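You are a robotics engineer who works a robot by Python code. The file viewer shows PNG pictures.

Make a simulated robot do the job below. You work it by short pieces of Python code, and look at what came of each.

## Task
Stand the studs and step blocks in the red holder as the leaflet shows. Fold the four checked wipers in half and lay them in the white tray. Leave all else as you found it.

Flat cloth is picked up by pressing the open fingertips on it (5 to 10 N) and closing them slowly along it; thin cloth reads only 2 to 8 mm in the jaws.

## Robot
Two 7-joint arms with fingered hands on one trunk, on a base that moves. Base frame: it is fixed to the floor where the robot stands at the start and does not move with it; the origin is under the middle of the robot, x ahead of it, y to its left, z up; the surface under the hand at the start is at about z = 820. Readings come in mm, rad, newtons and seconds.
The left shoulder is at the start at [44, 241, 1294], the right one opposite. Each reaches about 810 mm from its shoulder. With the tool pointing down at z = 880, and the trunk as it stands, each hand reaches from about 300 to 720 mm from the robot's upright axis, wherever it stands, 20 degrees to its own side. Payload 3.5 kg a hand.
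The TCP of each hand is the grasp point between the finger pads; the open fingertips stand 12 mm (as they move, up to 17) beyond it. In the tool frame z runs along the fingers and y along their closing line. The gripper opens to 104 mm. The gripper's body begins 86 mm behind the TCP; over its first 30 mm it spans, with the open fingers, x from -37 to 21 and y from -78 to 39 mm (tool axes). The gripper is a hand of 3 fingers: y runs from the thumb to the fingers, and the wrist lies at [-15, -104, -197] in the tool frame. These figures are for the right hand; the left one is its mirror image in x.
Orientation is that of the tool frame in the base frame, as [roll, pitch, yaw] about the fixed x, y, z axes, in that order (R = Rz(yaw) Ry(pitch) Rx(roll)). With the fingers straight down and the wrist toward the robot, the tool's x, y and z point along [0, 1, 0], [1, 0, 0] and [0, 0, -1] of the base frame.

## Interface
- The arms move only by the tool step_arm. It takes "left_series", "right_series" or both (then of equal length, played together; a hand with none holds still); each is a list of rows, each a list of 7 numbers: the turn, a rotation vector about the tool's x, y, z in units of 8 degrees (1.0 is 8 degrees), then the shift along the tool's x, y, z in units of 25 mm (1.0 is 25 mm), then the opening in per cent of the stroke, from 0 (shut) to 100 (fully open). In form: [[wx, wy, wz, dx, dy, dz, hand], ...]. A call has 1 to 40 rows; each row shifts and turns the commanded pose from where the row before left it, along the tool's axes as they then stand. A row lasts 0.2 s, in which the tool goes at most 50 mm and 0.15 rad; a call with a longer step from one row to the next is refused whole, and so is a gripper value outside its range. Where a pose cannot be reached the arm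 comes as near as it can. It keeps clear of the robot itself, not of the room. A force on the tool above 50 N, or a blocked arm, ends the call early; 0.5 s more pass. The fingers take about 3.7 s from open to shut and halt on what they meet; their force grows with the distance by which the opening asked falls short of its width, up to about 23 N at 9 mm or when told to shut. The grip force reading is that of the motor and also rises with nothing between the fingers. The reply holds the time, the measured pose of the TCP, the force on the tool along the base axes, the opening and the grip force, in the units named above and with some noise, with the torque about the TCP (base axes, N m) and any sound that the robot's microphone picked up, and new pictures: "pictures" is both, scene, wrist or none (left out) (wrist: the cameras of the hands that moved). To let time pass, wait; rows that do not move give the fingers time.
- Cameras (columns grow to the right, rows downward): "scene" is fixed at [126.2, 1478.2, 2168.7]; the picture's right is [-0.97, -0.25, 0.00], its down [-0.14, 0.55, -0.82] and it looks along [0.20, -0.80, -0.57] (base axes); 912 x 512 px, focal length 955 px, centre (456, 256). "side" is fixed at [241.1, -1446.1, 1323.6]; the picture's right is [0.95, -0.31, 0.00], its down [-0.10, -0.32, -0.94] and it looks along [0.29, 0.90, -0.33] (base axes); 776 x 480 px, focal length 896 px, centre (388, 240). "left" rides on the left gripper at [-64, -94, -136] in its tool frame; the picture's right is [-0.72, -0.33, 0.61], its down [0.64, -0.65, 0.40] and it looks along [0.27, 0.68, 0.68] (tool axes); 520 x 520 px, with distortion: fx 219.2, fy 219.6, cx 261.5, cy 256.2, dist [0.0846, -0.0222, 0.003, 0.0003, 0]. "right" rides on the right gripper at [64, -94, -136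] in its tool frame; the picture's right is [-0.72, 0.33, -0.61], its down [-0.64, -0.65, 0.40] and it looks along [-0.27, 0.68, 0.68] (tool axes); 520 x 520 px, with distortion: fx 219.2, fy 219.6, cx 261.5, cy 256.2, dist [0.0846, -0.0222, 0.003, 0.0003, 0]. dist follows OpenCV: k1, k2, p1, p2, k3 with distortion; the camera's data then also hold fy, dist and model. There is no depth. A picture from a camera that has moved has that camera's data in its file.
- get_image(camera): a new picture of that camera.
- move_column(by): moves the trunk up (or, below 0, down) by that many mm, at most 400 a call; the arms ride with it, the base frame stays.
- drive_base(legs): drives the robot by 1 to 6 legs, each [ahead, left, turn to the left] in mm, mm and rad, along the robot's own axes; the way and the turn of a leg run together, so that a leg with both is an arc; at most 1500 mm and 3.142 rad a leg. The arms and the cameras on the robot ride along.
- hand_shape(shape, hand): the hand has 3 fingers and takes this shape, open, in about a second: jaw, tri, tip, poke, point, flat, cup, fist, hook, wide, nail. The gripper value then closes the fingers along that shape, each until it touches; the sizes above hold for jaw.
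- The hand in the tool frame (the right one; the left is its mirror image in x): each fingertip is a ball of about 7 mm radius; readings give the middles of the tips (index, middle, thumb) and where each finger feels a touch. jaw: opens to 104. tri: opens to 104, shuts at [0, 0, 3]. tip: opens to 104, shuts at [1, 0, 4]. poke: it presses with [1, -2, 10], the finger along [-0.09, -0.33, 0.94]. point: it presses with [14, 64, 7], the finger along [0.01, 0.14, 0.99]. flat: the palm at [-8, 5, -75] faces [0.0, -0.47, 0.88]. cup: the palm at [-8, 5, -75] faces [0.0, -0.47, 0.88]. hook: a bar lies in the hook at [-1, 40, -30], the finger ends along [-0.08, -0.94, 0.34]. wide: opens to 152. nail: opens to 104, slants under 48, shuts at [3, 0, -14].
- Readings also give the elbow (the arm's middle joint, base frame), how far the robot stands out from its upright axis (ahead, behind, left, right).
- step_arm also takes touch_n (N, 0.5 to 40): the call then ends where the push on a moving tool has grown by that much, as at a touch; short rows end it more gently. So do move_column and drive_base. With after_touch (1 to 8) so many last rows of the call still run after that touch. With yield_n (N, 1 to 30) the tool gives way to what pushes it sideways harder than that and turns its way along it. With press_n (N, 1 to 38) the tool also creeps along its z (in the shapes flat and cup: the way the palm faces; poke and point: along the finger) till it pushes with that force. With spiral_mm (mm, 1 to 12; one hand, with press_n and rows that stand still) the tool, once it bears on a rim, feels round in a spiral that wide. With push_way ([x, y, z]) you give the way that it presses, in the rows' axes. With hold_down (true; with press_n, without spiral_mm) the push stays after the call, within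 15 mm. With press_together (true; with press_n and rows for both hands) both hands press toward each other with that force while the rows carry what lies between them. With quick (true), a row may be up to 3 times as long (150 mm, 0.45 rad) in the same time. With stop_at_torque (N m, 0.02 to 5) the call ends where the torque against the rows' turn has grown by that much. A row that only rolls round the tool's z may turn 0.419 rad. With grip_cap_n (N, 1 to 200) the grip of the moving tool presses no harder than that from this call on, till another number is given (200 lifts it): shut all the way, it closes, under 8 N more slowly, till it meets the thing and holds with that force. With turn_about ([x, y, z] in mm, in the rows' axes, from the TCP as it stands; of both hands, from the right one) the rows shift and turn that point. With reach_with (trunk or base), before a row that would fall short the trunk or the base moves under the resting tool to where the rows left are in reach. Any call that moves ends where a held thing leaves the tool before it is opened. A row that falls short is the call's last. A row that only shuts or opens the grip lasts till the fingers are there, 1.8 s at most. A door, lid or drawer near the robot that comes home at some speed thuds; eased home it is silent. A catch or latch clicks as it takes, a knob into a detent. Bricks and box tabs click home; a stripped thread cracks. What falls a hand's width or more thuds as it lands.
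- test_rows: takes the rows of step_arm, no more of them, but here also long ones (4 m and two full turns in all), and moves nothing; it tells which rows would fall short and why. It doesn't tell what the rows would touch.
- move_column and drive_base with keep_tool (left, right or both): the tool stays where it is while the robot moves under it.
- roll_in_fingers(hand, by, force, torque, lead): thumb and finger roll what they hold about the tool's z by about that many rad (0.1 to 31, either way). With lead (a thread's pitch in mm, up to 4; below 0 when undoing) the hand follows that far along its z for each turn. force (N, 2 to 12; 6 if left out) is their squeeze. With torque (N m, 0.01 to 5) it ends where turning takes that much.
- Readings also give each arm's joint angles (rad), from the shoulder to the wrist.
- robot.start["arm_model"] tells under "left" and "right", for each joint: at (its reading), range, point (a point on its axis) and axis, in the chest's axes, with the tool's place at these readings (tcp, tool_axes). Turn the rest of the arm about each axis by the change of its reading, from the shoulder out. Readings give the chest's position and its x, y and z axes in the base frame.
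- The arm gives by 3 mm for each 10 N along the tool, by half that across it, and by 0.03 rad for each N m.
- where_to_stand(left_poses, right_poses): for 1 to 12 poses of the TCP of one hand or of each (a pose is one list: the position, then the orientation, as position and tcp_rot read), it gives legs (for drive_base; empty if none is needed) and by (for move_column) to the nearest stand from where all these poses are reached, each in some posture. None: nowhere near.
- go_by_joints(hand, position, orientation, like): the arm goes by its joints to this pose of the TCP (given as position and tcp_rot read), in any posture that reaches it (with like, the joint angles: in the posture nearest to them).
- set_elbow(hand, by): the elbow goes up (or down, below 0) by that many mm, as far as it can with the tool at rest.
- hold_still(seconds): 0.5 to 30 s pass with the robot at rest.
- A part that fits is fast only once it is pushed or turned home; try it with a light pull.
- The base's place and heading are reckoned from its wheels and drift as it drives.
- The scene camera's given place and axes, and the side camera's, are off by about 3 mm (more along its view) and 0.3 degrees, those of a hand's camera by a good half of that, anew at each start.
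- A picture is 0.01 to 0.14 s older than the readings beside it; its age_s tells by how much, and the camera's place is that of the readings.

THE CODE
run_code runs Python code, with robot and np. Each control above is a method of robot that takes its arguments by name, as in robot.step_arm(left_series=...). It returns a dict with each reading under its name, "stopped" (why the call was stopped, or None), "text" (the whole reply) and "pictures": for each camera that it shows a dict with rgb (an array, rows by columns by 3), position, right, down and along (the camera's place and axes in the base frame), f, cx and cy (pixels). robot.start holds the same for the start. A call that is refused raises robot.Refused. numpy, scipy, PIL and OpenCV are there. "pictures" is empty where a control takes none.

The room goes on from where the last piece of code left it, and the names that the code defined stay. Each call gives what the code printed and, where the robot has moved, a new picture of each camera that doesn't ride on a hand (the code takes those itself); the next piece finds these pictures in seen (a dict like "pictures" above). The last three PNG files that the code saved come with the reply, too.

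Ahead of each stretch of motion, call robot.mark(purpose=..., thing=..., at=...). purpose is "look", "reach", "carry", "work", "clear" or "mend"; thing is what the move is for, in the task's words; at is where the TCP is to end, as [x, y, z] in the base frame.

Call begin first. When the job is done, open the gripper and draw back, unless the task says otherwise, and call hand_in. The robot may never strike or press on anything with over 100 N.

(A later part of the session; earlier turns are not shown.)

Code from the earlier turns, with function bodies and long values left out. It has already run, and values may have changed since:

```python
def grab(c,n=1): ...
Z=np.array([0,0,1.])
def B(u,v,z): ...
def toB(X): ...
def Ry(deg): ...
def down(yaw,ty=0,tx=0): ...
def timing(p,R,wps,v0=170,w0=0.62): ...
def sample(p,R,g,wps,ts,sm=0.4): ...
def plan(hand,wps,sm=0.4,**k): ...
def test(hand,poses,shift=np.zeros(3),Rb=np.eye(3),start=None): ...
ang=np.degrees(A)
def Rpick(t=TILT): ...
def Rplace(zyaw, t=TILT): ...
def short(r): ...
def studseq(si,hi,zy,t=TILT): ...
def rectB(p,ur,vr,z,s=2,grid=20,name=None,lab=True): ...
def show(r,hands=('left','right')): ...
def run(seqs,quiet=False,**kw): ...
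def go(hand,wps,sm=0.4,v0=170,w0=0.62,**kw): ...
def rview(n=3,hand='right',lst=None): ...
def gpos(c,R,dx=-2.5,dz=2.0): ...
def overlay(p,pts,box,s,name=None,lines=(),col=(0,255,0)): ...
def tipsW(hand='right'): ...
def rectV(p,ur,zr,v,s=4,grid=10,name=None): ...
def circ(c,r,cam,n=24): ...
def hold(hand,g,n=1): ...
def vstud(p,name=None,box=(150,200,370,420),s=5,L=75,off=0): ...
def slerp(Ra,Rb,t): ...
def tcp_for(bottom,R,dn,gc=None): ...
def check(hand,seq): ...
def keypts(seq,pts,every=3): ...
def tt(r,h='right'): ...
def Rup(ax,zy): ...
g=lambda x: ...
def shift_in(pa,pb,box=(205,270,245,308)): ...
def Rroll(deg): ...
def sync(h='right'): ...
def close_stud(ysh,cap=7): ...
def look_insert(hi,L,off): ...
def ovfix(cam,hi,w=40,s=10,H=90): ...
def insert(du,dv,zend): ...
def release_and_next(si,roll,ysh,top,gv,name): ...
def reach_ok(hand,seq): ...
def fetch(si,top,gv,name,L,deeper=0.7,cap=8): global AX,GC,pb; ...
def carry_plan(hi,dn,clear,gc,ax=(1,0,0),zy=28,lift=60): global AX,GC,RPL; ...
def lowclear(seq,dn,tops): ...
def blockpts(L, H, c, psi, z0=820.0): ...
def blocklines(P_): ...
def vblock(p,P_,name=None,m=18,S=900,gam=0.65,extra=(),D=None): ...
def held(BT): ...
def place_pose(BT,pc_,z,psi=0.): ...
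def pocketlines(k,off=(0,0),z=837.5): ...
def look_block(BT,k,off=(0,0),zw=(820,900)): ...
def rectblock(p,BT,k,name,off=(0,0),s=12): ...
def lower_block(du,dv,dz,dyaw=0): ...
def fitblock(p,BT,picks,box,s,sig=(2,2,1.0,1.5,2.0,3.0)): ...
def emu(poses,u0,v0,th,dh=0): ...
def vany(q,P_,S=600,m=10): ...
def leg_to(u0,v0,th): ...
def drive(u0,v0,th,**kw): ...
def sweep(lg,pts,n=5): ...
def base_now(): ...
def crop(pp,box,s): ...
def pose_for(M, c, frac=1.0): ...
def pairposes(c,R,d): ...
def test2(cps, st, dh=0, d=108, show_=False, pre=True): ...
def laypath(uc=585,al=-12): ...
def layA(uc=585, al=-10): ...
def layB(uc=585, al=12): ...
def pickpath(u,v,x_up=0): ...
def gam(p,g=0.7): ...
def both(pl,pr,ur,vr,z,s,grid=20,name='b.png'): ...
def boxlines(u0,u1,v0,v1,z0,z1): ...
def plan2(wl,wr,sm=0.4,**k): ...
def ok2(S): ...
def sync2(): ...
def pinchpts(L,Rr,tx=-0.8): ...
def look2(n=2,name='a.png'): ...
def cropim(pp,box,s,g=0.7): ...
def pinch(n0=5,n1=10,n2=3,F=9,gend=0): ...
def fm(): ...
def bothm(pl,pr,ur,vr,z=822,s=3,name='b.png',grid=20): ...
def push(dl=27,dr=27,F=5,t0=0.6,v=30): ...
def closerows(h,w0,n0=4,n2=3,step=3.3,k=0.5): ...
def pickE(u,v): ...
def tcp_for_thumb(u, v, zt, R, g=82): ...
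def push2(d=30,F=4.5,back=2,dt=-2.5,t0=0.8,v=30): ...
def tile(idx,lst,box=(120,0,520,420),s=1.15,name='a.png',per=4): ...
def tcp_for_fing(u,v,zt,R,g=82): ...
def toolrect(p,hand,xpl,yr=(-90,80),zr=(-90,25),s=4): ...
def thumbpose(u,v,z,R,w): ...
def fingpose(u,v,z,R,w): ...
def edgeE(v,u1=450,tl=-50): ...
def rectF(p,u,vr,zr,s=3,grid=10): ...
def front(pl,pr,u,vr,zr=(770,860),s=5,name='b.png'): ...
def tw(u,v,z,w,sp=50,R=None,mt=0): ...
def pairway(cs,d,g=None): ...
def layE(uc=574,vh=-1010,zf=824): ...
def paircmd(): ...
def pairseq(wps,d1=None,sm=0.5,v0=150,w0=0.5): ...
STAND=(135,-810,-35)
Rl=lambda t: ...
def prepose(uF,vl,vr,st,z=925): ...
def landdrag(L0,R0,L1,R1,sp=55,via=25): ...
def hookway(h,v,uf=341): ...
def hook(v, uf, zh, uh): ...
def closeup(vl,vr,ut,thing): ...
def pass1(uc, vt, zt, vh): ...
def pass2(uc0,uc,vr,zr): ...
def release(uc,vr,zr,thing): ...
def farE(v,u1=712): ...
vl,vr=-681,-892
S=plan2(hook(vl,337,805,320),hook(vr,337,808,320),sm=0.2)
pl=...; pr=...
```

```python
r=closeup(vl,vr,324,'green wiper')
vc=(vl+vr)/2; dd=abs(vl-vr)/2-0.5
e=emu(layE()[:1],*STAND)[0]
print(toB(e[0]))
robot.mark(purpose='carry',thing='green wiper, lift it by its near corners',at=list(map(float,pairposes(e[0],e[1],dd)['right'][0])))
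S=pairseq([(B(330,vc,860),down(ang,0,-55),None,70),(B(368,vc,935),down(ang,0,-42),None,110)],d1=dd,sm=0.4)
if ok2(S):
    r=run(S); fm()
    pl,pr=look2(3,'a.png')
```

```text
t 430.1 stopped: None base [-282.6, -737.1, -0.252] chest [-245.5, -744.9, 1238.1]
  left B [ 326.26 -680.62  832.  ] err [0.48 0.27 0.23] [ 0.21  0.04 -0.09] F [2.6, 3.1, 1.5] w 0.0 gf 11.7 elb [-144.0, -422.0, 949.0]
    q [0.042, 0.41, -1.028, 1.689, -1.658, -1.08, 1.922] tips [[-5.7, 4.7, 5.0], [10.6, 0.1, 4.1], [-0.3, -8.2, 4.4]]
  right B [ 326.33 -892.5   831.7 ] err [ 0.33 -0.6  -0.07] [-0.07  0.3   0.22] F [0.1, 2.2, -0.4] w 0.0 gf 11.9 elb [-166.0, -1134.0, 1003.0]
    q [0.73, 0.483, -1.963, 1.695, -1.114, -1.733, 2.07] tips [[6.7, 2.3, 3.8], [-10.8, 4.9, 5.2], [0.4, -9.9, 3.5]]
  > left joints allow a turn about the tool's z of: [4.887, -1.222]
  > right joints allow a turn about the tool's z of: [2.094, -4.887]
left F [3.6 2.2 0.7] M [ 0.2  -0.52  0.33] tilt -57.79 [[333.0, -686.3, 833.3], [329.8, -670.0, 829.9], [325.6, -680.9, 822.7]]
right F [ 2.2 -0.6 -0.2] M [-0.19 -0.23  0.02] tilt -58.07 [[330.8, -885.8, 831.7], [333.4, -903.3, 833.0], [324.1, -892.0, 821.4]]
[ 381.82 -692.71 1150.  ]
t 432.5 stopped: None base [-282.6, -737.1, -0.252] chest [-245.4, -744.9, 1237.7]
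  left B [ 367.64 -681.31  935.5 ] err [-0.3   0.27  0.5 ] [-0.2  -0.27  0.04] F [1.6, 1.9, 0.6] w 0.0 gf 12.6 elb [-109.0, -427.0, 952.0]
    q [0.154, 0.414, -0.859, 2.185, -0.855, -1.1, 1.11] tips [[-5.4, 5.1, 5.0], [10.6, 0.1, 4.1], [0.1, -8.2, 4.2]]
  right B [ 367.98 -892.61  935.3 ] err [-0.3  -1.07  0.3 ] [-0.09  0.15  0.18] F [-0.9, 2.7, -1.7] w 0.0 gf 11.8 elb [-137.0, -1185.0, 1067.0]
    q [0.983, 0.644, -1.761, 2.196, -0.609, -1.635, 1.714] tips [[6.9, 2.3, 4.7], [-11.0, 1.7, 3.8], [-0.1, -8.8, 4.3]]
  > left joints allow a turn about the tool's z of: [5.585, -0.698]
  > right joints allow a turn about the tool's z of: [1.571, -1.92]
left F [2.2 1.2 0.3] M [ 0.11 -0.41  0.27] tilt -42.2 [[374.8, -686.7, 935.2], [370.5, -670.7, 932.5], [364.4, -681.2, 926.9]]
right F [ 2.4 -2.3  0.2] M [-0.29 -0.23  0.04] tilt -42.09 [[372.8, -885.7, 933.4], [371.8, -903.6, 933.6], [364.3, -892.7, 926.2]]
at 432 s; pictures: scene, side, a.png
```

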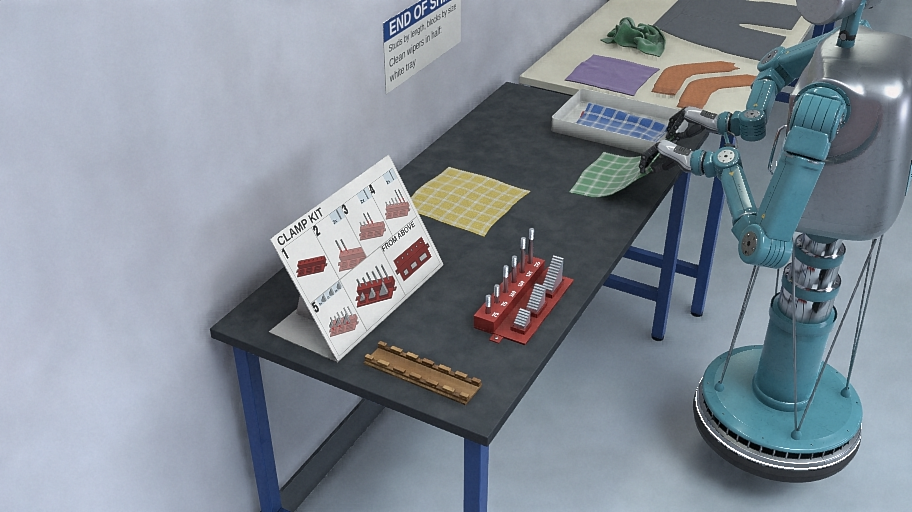

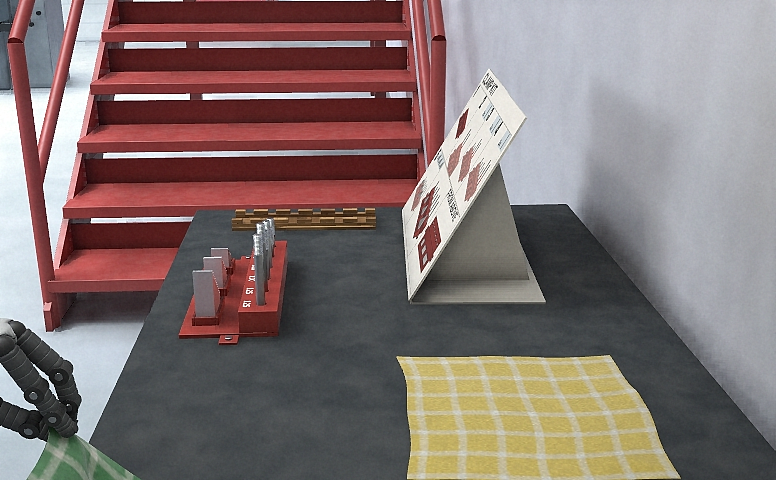

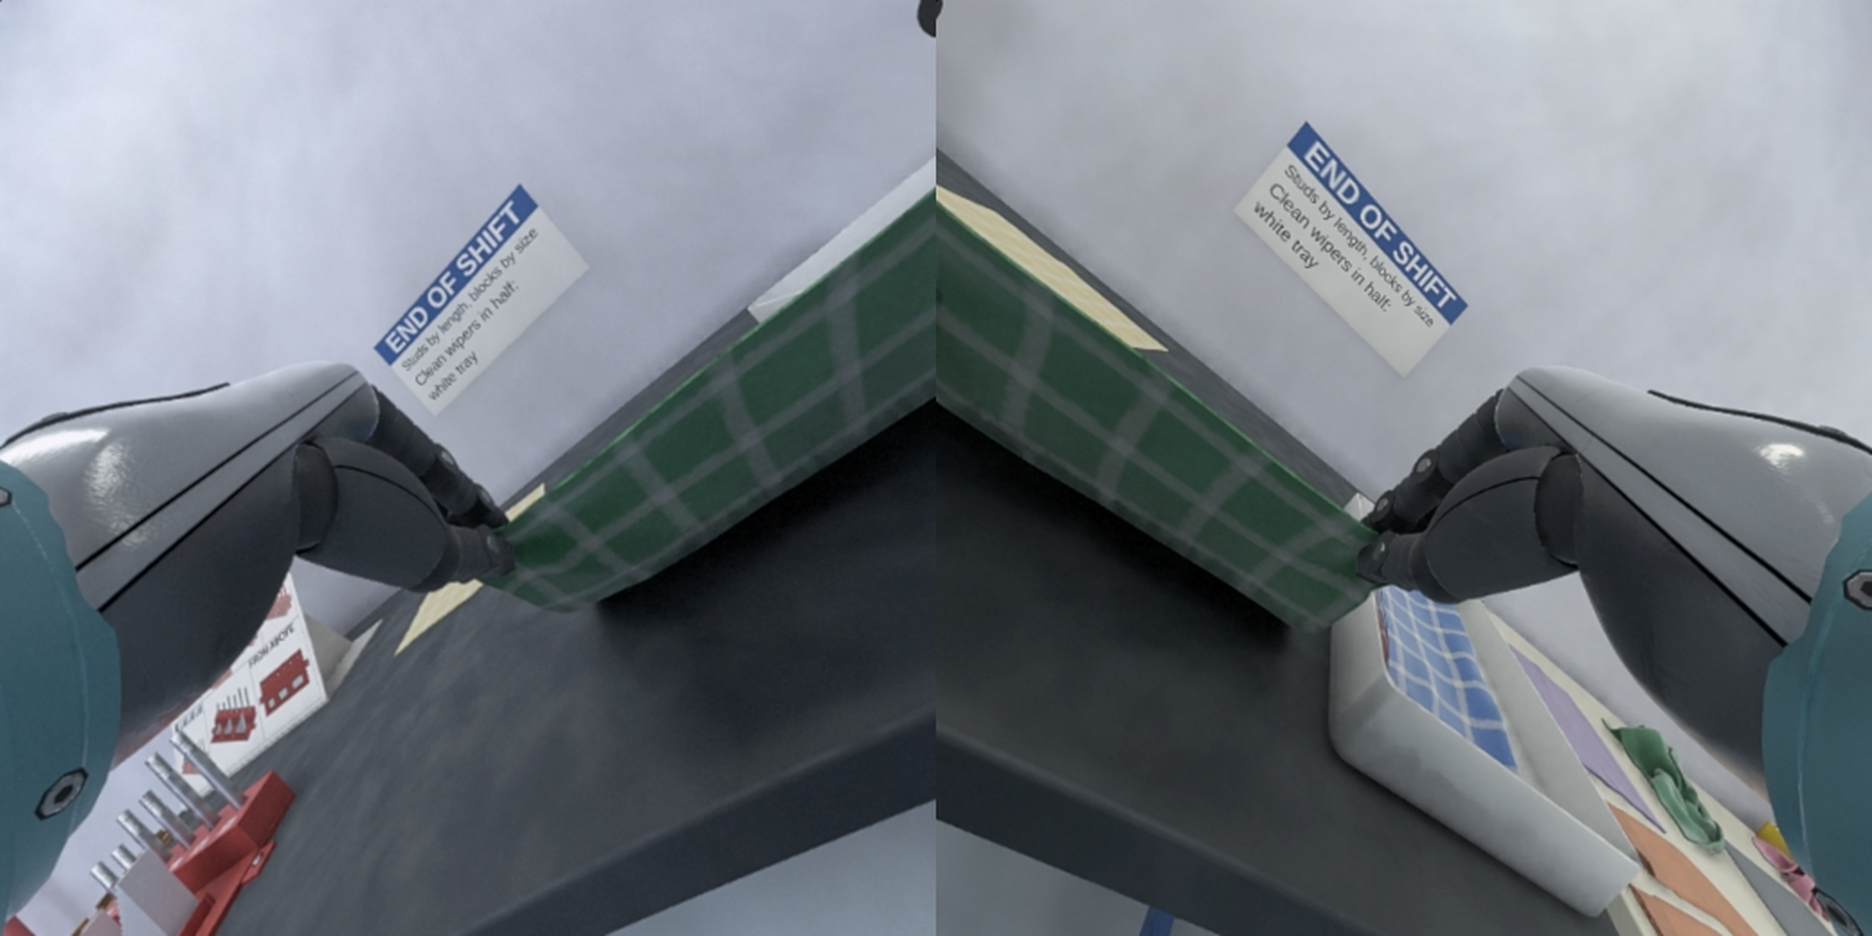

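```python
S=pairseq([(B(420,vc,1030),down(ang,0,-28)),(B(425,vc+8,1108),down(ang-8,0,-20)),(e[0]+Z*5,e[1])],d1=dd)
if ok2(S):
    r=run(S); fm()
    if not r['stopped']:
        tgt=pairposes(*layE()[0],dd)['right'][0]
        robot.mark(purpose='carry',thing='green wiper, to the white tray',at=list(map(float,tgt)))
        r=drive(*STAND); fm()
        pl,pr=look2(3,'a.png'); both(pl,pr,(360,790),(-1220,-920),868,2.2,20)
```

```text
t 436.3 stopped: None base [-282.6, -737.1, -0.252] chest [-245.7, -744.9, 1238.3]
  left B [ 468.04 -632.1  1155.7 ] err [0.26 0.41 0.7 ] [-0.22  0.01 -0.02] F [-0.1, 1.1, -2.1] w 0.0 gf 11.9 elb [104.0, -486.0, 1103.0]
    q [1.094, 0.347, -0.209, 1.655, 1.108, -1.689, -0.311] tips [[-5.4, 5.1, 5.0], [10.6, 0.1, 4.1], [0.1, -8.2, 4.2]]
  right B [ 296.47 -754.18 1155.2 ] err [ 0.37 -1.47  0.2 ] [0.13 0.22 0.28] F [0.7, 0.6, -0.6] w 0.0 gf 11.9 elb [-37.0, -927.0, 1399.0]
    q [2.318, -0.302, -1.805, 1.548, 1.782, -2.007, 2.595] tips [[6.9, 2.3, 4.7], [-11.0, 1.7, 3.8], [-0.1, -8.8, 4.3]]
  > left joints allow a turn about the tool's z of: [1.396, -3.316]
  > right joints allow a turn about the tool's z of: [0.349, -4.538]
left F [ 0.3 -1.6  1.7] M [-0.33 -0.19  0.07] tilt -15.22 [[467.2, -640.3, 1152.2], [477.4, -627.0, 1151.8], [464.2, -626.5, 1149.5]]
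right F [ 0.9 -0.5  0.5] M [-0.09  0.04 -0.03] tilt -14.87 [[304.1, -753.1, 1151.3], [288.9, -762.6, 1151.9], [292.2, -748.1, 1148.8]]
leg [225.51  43.85  -0.61] -> base [ 130.99 -808.49    0.  ] -35.02328087057561
t 438.8 stopped: None base [-74.9, -815.6, -0.865] chest [-47.9, -843.5, 1238.5]
  left B [  676.42 -1003.56  1156.2 ] err [0. 0. 0.] [0. 0. 0.] F [-0.8, 0.5, -1.2] w 0.0 gf 12.2 elb [387.0, -833.0, 1103.0]
    q [1.093, 0.347, -0.209, 1.656, 1.108, -1.689, -0.309] tips [[-5.4, 5.1, 5.0], [10.6, 0.1, 4.1], [0.1, -8.2, 4.2]]
  right B [  465.93 -1005.03  1155.8 ] err [0. 0. 0.] [0. 0. 0.] F [1.3, 0.9, -0.5] w 0.0 gf 11.8 elb [19.0, -1113.0, 1399.0]
    q [2.316, -0.302, -1.803, 1.55, 1.782, -2.007, 2.595] tips [[6.9, 2.3, 4.7], [-11.0, 1.7, 3.8], [-0.1, -8.8, 4.3]]
left F [-0.9 -0.6  1.1] M [-0.15 -0.1   0.04] tilt -15.27 [[671.0, -1009.8, 1152.7], [687.0, -1004.7, 1152.3], [676.5, -996.8, 1150.0]]
right F [ 1.  -1.3  0.2] M [-0.17  0.06 -0.02] tilt -14.93 [[472.8, -1008.5, 1151.9], [454.9, -1007.6, 1152.5], [465.9, -997.6, 1149.4]]
at 442 s; pictures: scene, side, a.png, b.png
```

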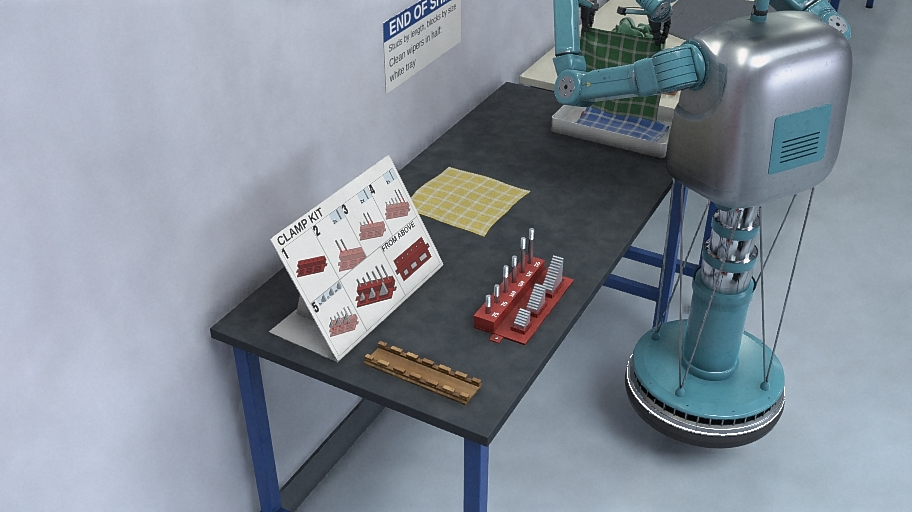

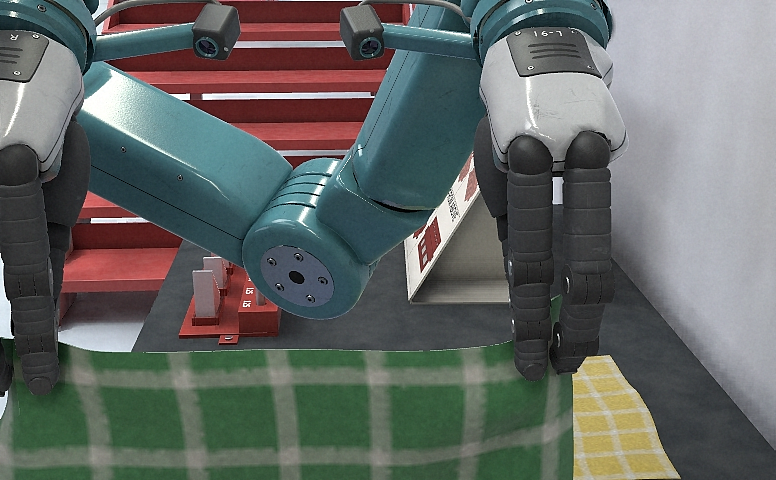

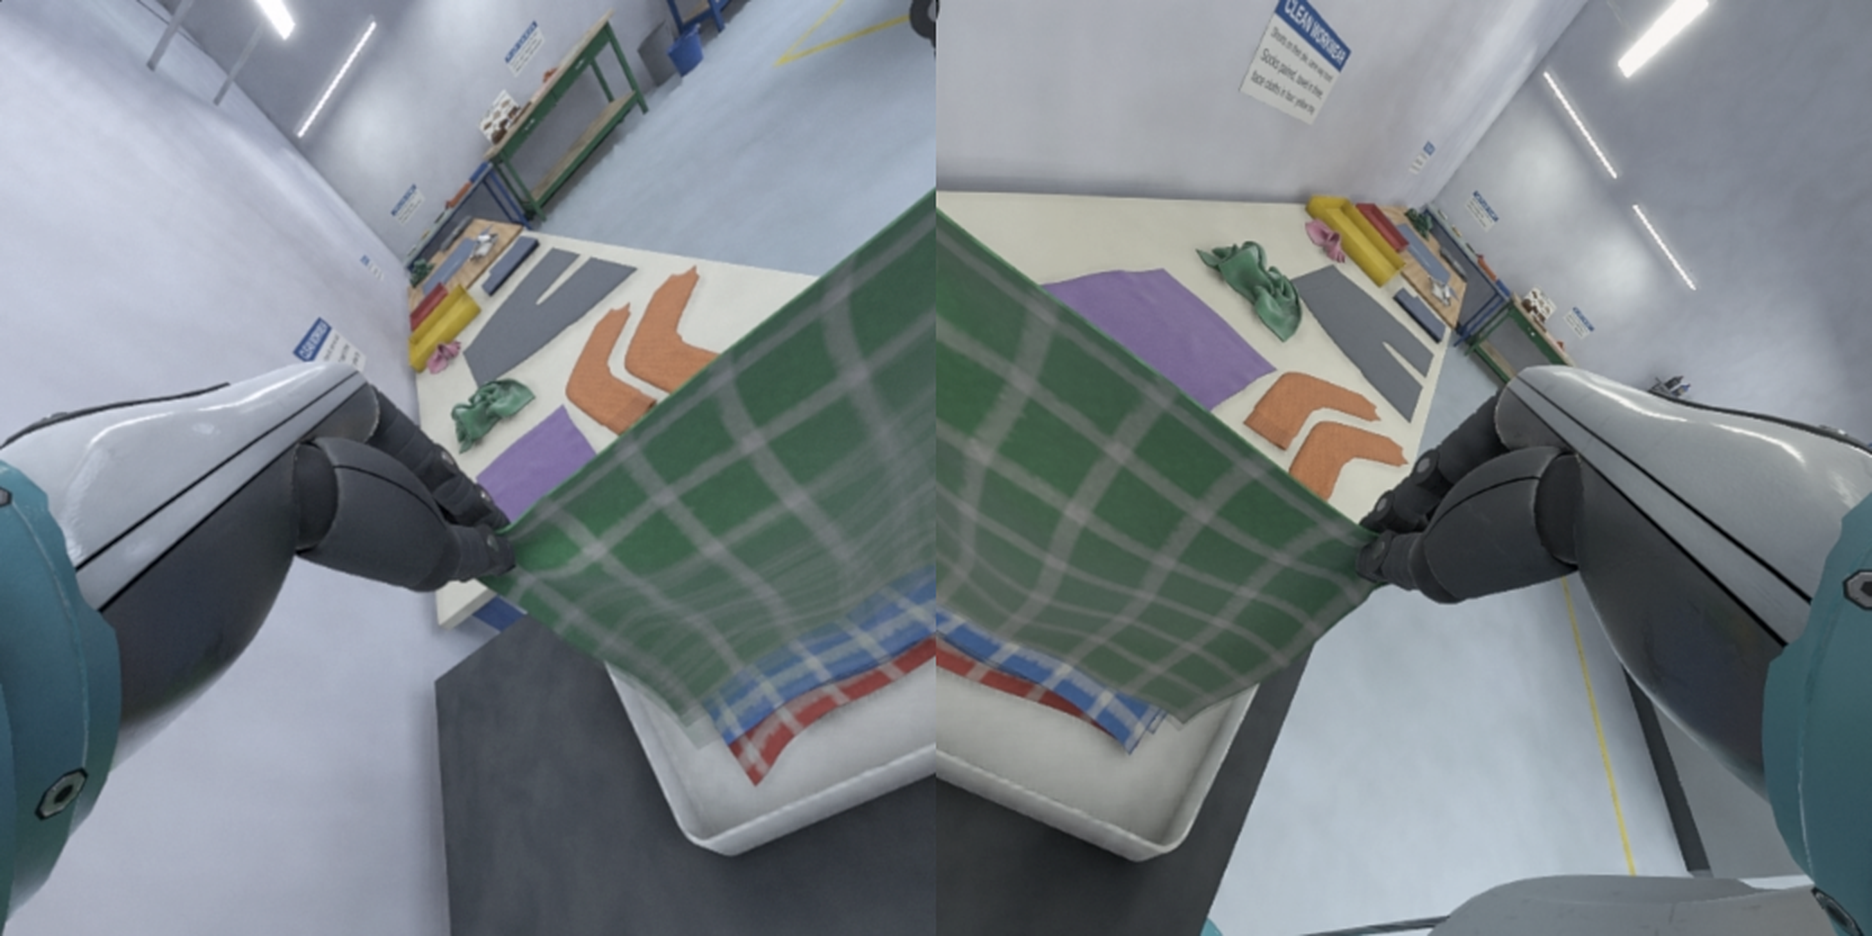

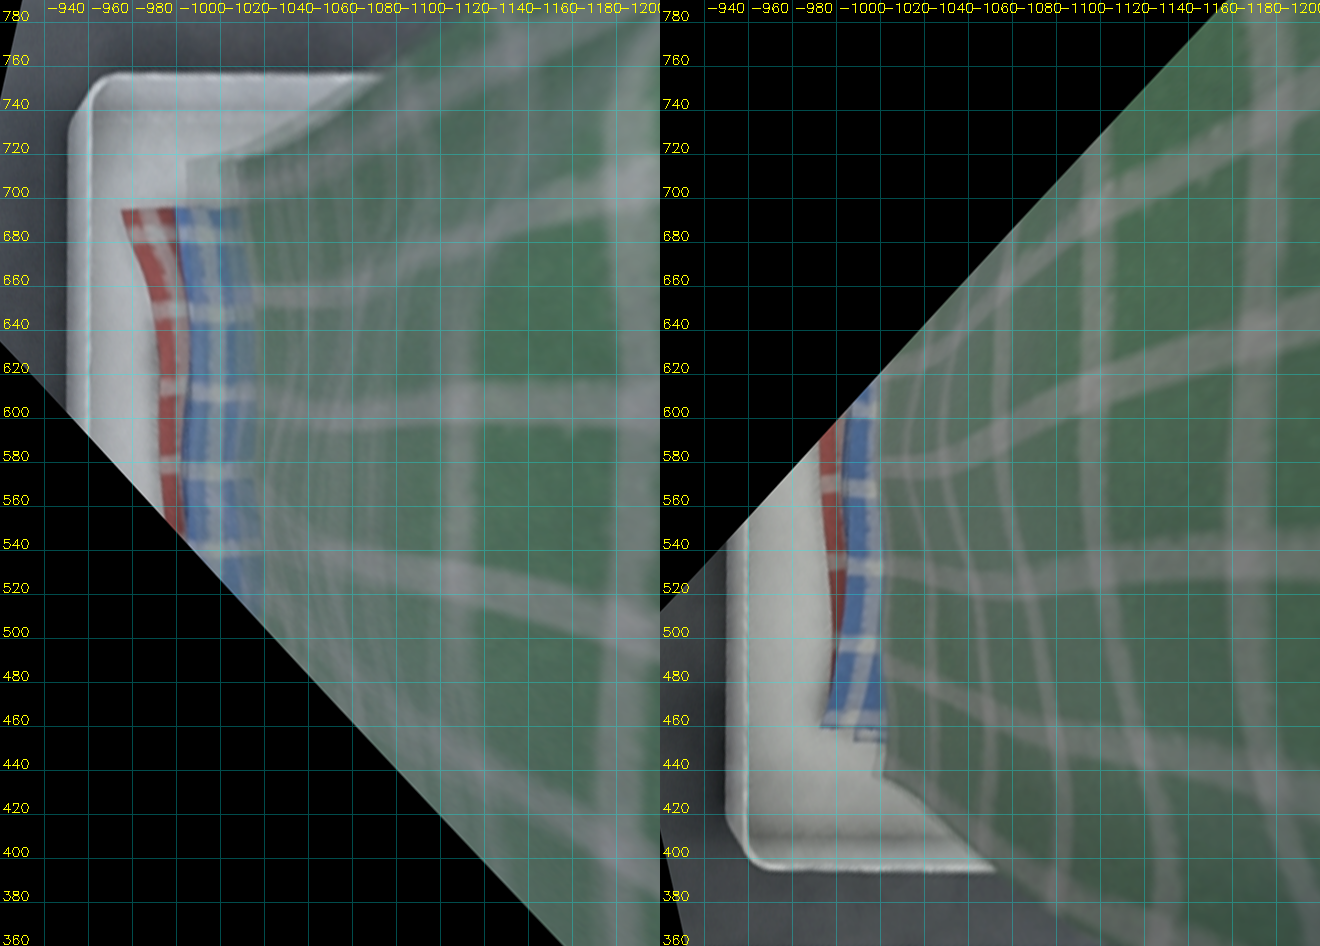

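```python
pl,pr=look2(3,'a.png'); both(pl,pr,(400,750),(-1100,-940),907,3,20)
sc=grab('scene',2) if False else None
```

```text
at 442 s; pictures: a.png, b.png
```

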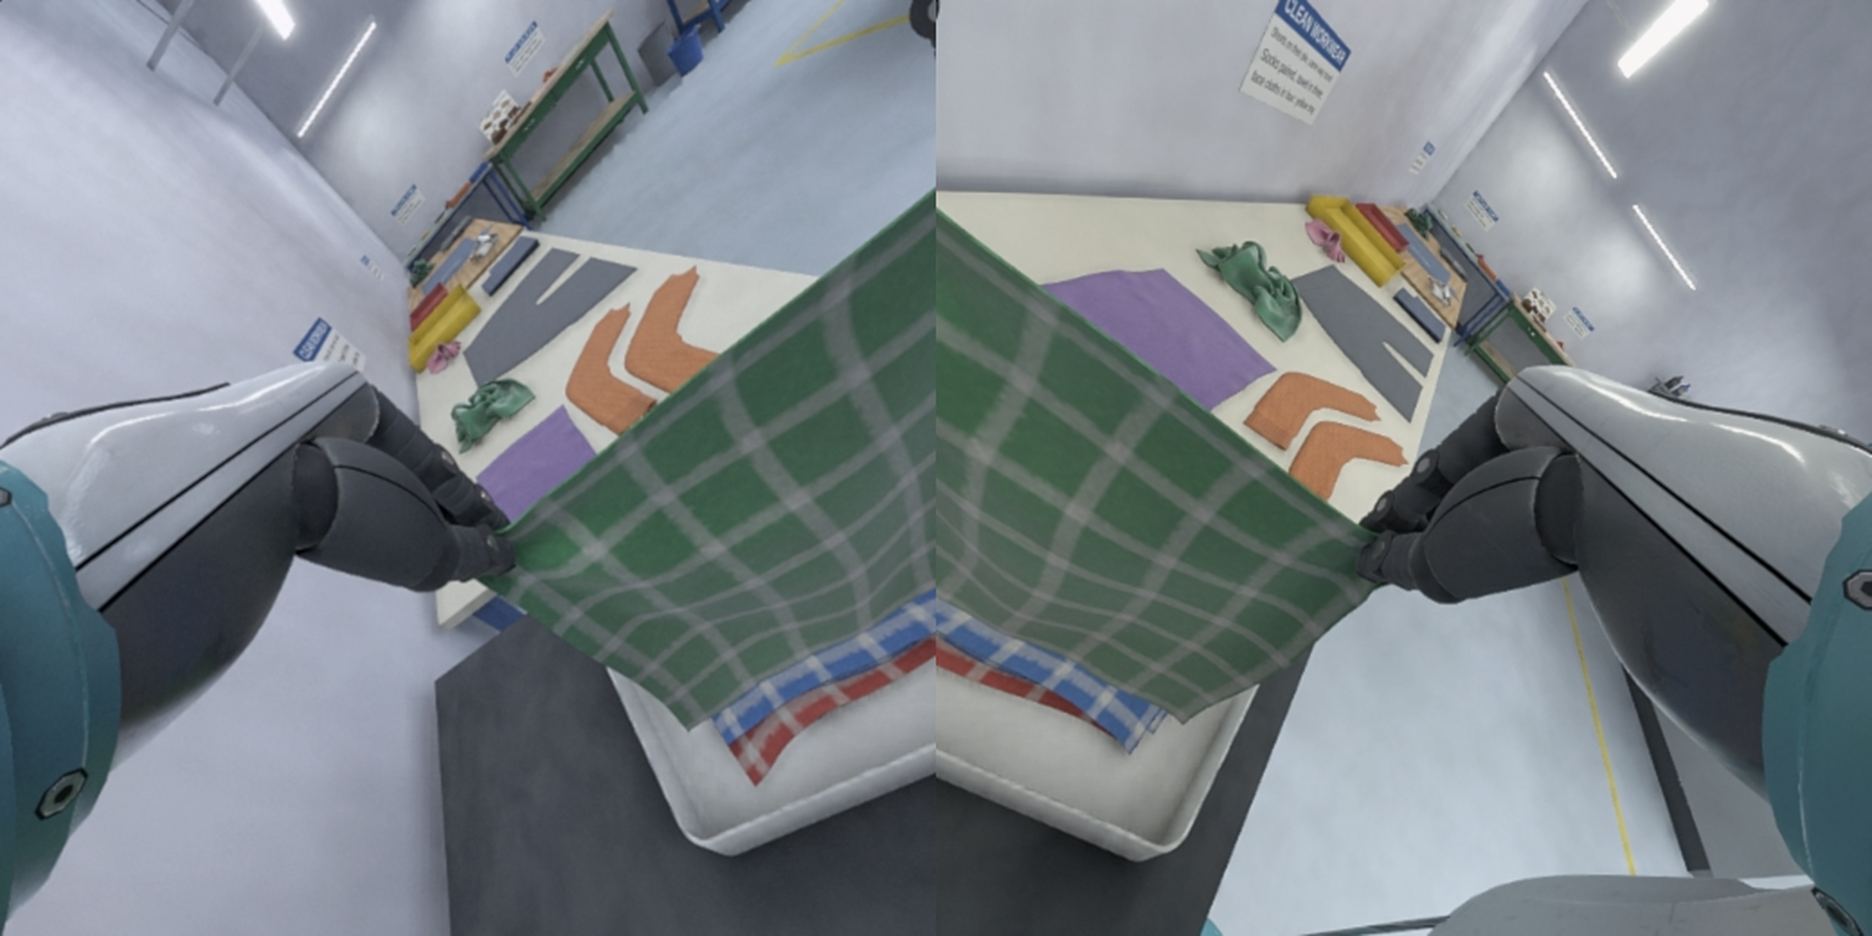

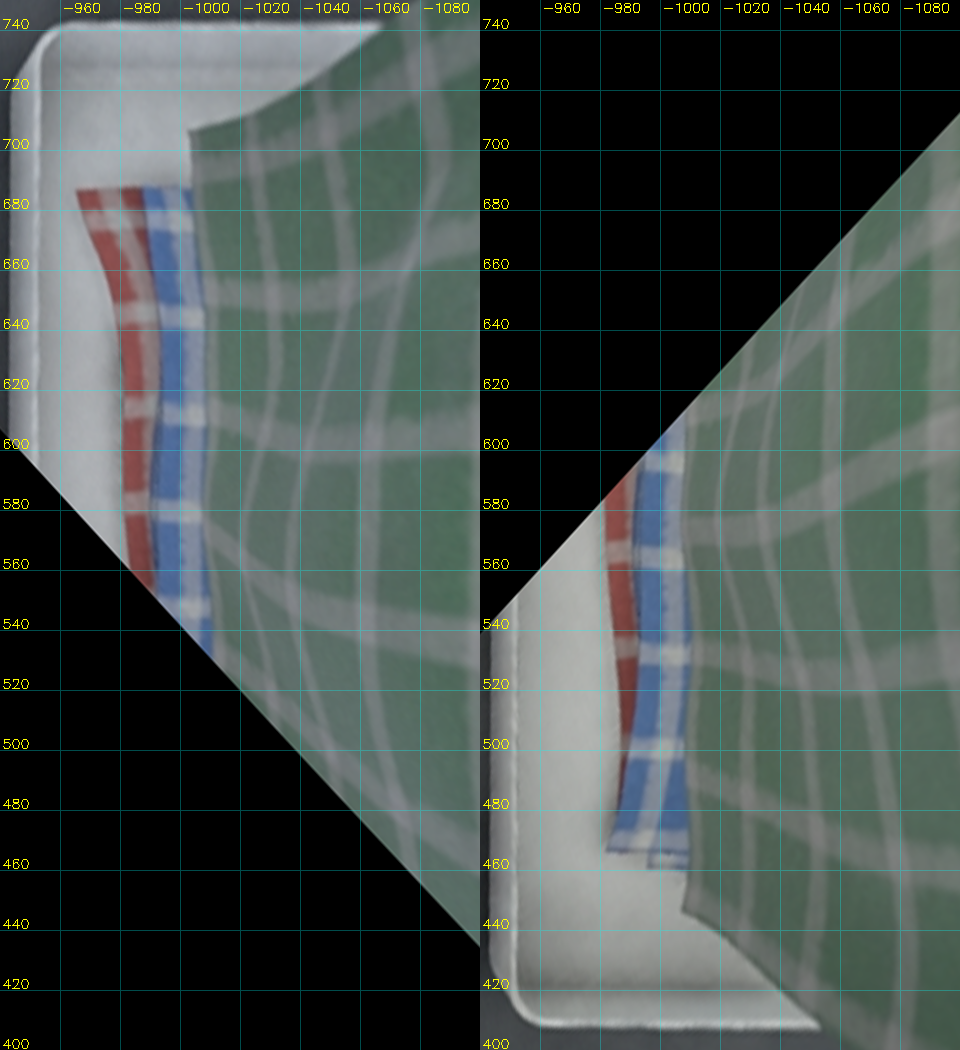

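```python
sync2()
uc0=570
robot.mark(purpose='work',thing='green wiper, lay its lower half in the white tray',at=list(map(float,B(uc0-dd,-1145,969))))
S=pairseq(pass1(uc0,-1024,1086,-1023),dd,sm=0.4)
if ok2(S):
    r=run(S); fm()
    pl,pr=look2(3,'a.png'); both(pl,pr,(380,770),(-1200,-940),840,2.6,20)
```

```text
t 445.9 stopped: None base [-74.5, -815.9, -0.865] chest [-47.0, -844.4, 1238.7]
  left B [  676.04 -1145.96   968.6 ] err [ 0.77 -1.19 -0.4 ] [-0.19  0.11  0.06] F [-0.7, 0.2, -0.9] w 0.0 gf 11.9 elb [333.0, -902.0, 1101.0]
    q [1.129, 0.091, -0.616, 0.991, 0.935, -1.203, -0.51] tips [[-5.4, 5.1, 5.0], [10.6, 0.1, 4.1], [0.1, -8.2, 4.2]]
  right B [  465.95 -1145.36   968.3 ] err [ 0.83 -0.59 -0.7 ] [ 0.1  -0.29  0.08] F [1.3, 0.1, -0.4] w 0.0 gf 11.9 elb [-28.0, -1250.0, 1272.0]
    q [1.829, 0.112, -2.009, 1.747, 1.271, -1.758, 2.592] tips [[7.9, 2.3, 4.2], [-11.0, 1.7, 3.8], [-0.1, -8.8, 4.3]]
  > left joints allow a turn about the tool's z of: [0.349, -1.047]
  > right joints allow a turn about the tool's z of: [0.698, -1.92]
left F [-0.7 -0.1  0.9] M [-0.08 -0.07  0.01] tilt -5.19 [[670.6, -1151.5, 964.1], [686.6, -1146.4, 964.5], [676.2, -1138.2, 963.7]]
right F [ 1.2 -0.5  0.4] M [-0.09 -0.01 -0.01] tilt -4.9 [[473.8, -1148.0, 964.3], [454.9, -1147.4, 964.7], [465.8, -1137.0, 963.3]]
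at 446 s; pictures: scene, side, a.png, b.png
```

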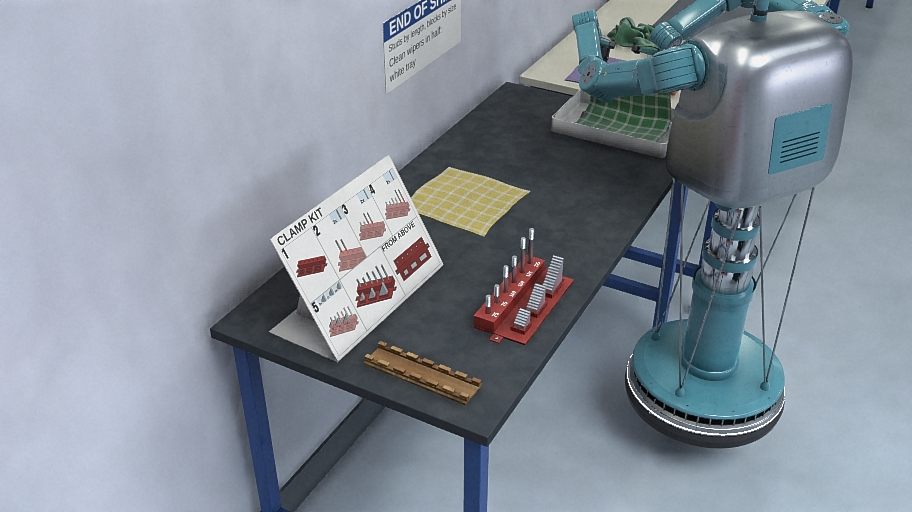

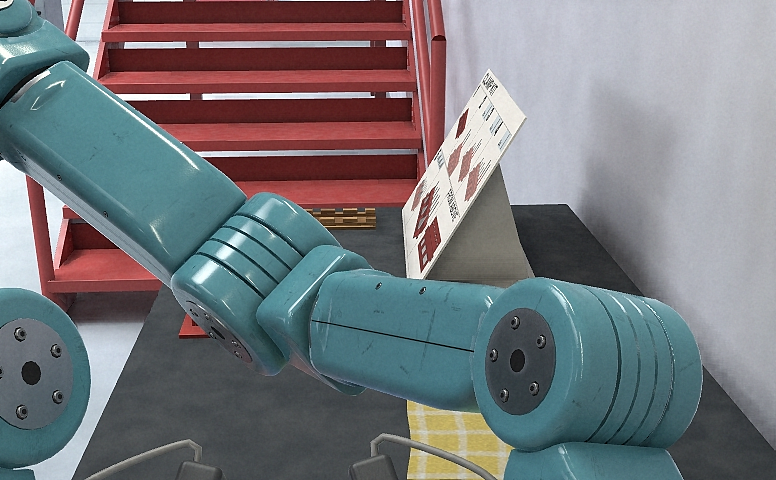

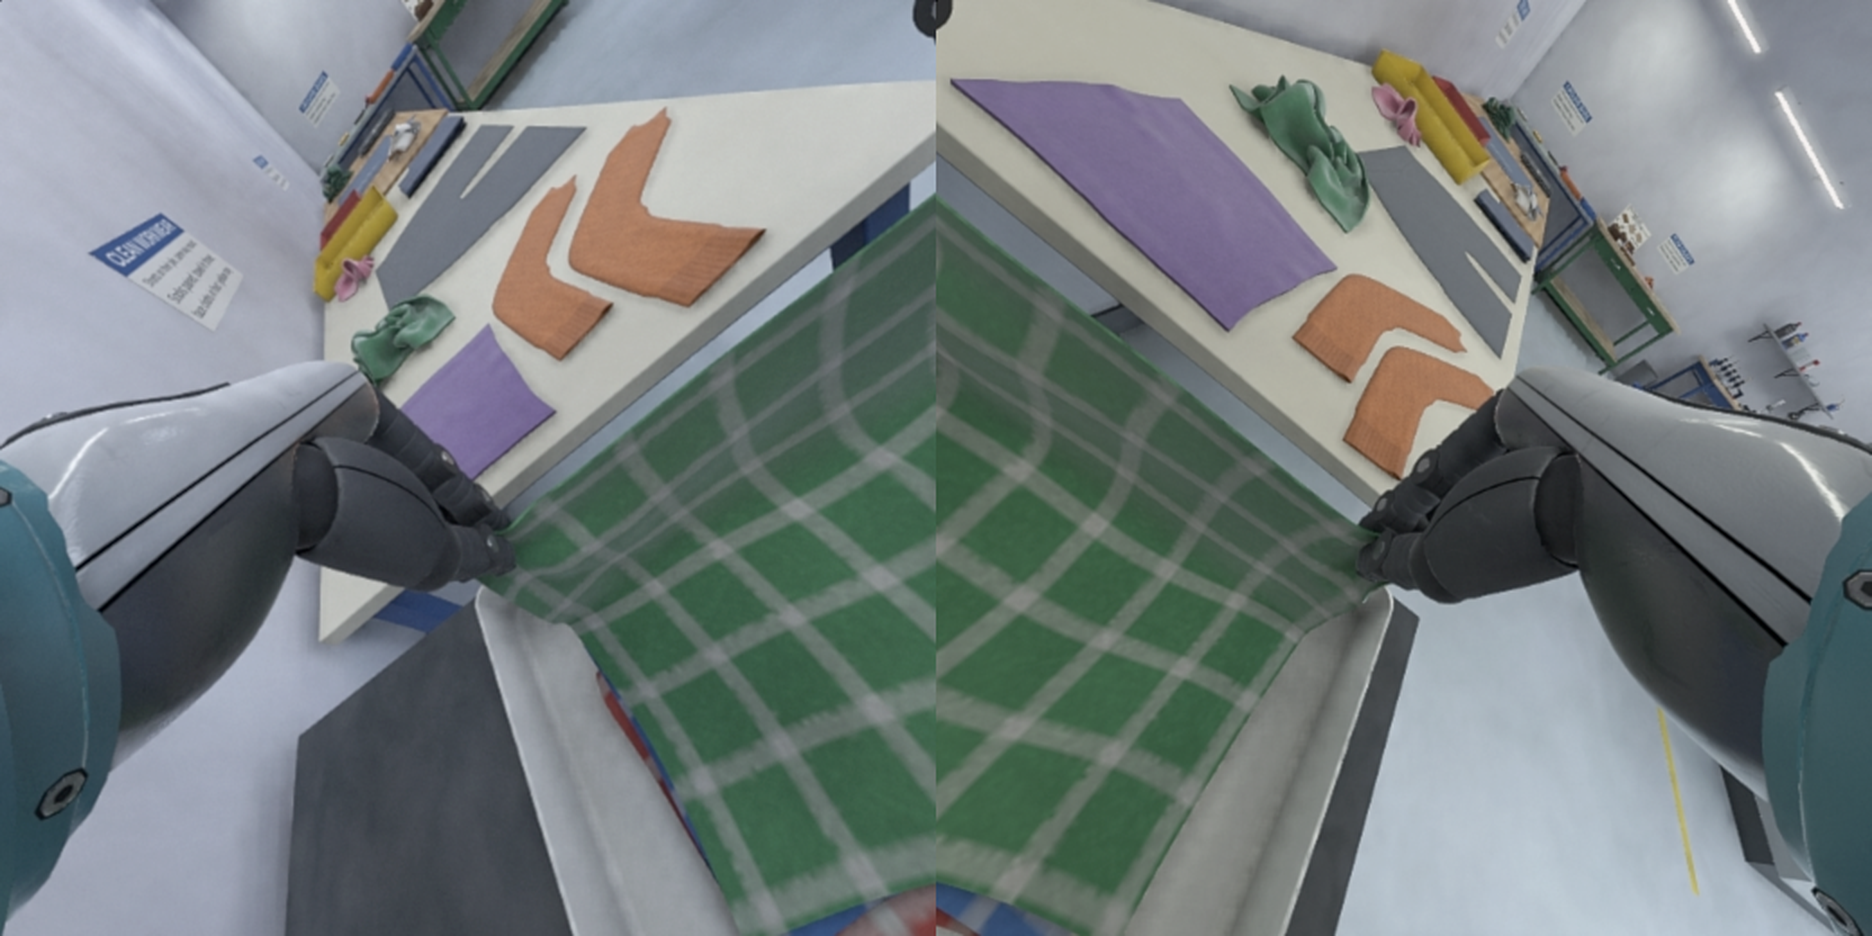

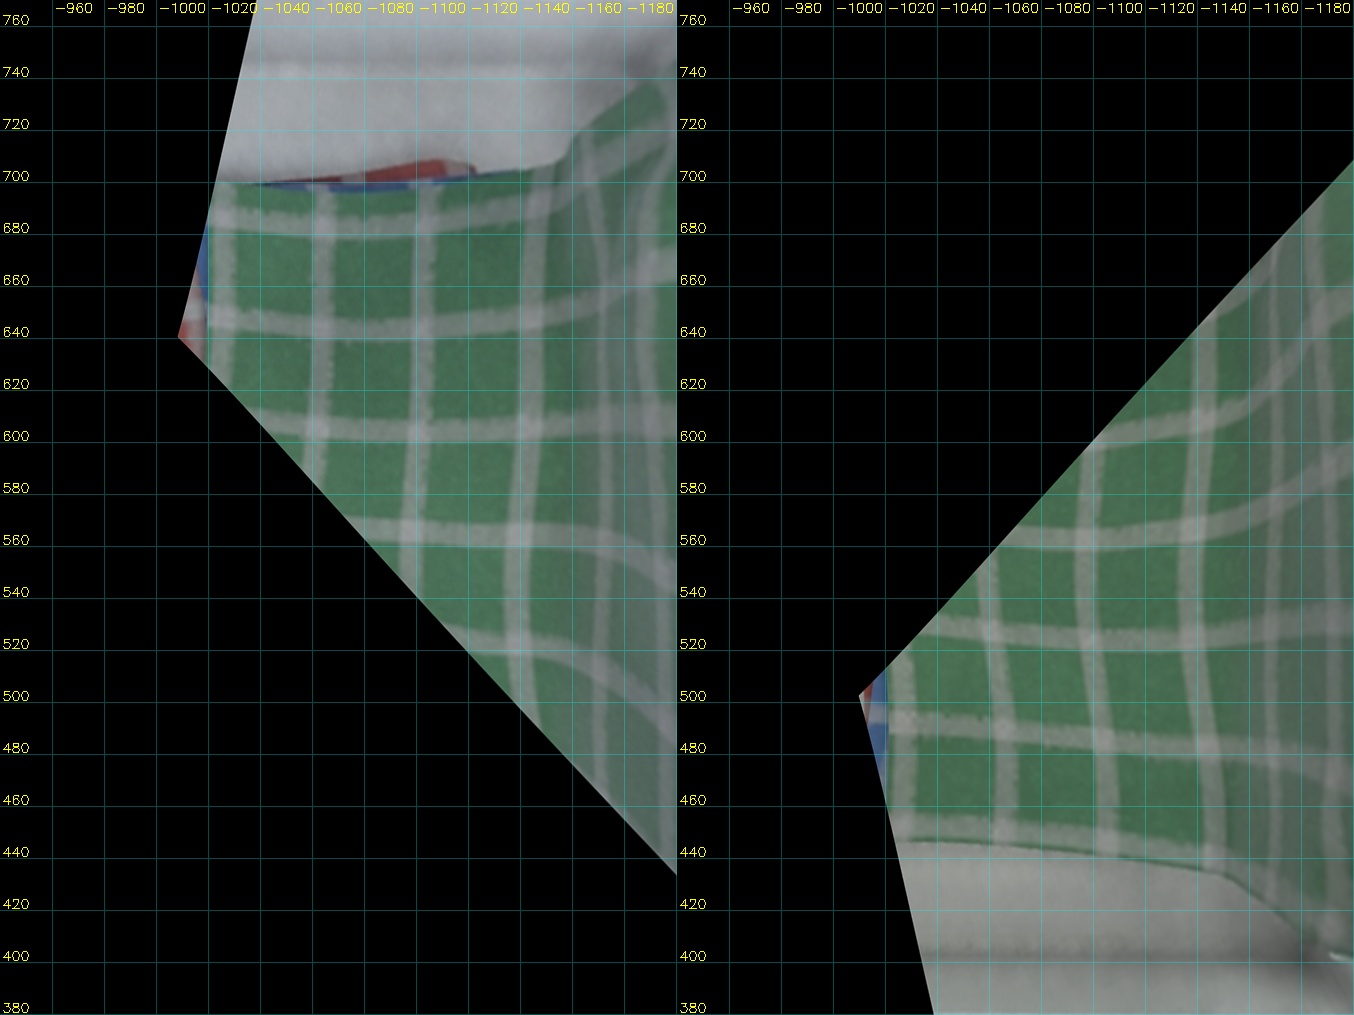

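```python
uc,vrr,zr=572.5,-1060,864
robot.mark(purpose='work',thing='green wiper, fold it in half in the white tray',at=list(map(float,B(uc-dd,vrr,zr))))
S=pairseq(pass2(uc0,uc,vrr,zr),dd,sm=0.4)
if ok2(S):
    r=run(S); fm()
    pl,pr=look2(3,'a.png'); both(pl,pr,(380,770),(-1200,-940),842,2.6,20)
```

```text
t 448.8 stopped: None base [-74.5, -815.9, -0.865] chest [-47.1, -844.6, 1238.7]
  left B [  678.8  -1060.88   863.4 ] err [ 1.04 -1.17 -0.6 ] [ 0.22  0.21 -0.14] F [-0.9, 0.3, -1.2] w 0.0 gf 11.5 elb [333.0, -799.0, 1016.0]
    q [0.735, 0.307, -0.504, 1.251, 1.077, -0.993, -0.737] tips [[-5.4, 5.1, 5.0], [10.6, 0.1, 4.1], [0.1, -8.2, 4.2]]
  right B [  468.69 -1061.01   863.3 ] err [ 0.9  -1.27 -0.7 ] [0.1  0.17 0.03] F [1.5, 0.4, 0.0] w 0.0 gf 12.2 elb [22.0, -1173.0, 1137.0]
    q [1.365, -0.18, -1.972, 1.429, 0.908, -2.004, 2.669] tips [[7.9, 2.3, 4.2], [-11.0, 1.7, 3.8], [-0.1, -8.8, 4.3]]
  > left joints allow a turn about the tool's z of: [0.873, -0.873]
  > right joints allow a turn about the tool's z of: [0.349, -2.269]
left F [-0.9 -0.4  1.1] M [-0.15 -0.06  0.01] tilt -13.78 [[673.4, -1067.0, 859.7], [689.4, -1061.9, 859.5], [678.9, -1053.9, 857.4]]
right F [ 1.4 -0.7 -0.2] M [-0.06 -0.   -0.  ] tilt -13.9 [[476.6, -1064.3, 859.8], [457.7, -1063.6, 860.0], [468.6, -1053.5, 857.0]]
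at 449 s; pictures: scene, side, a.png, b.png
```

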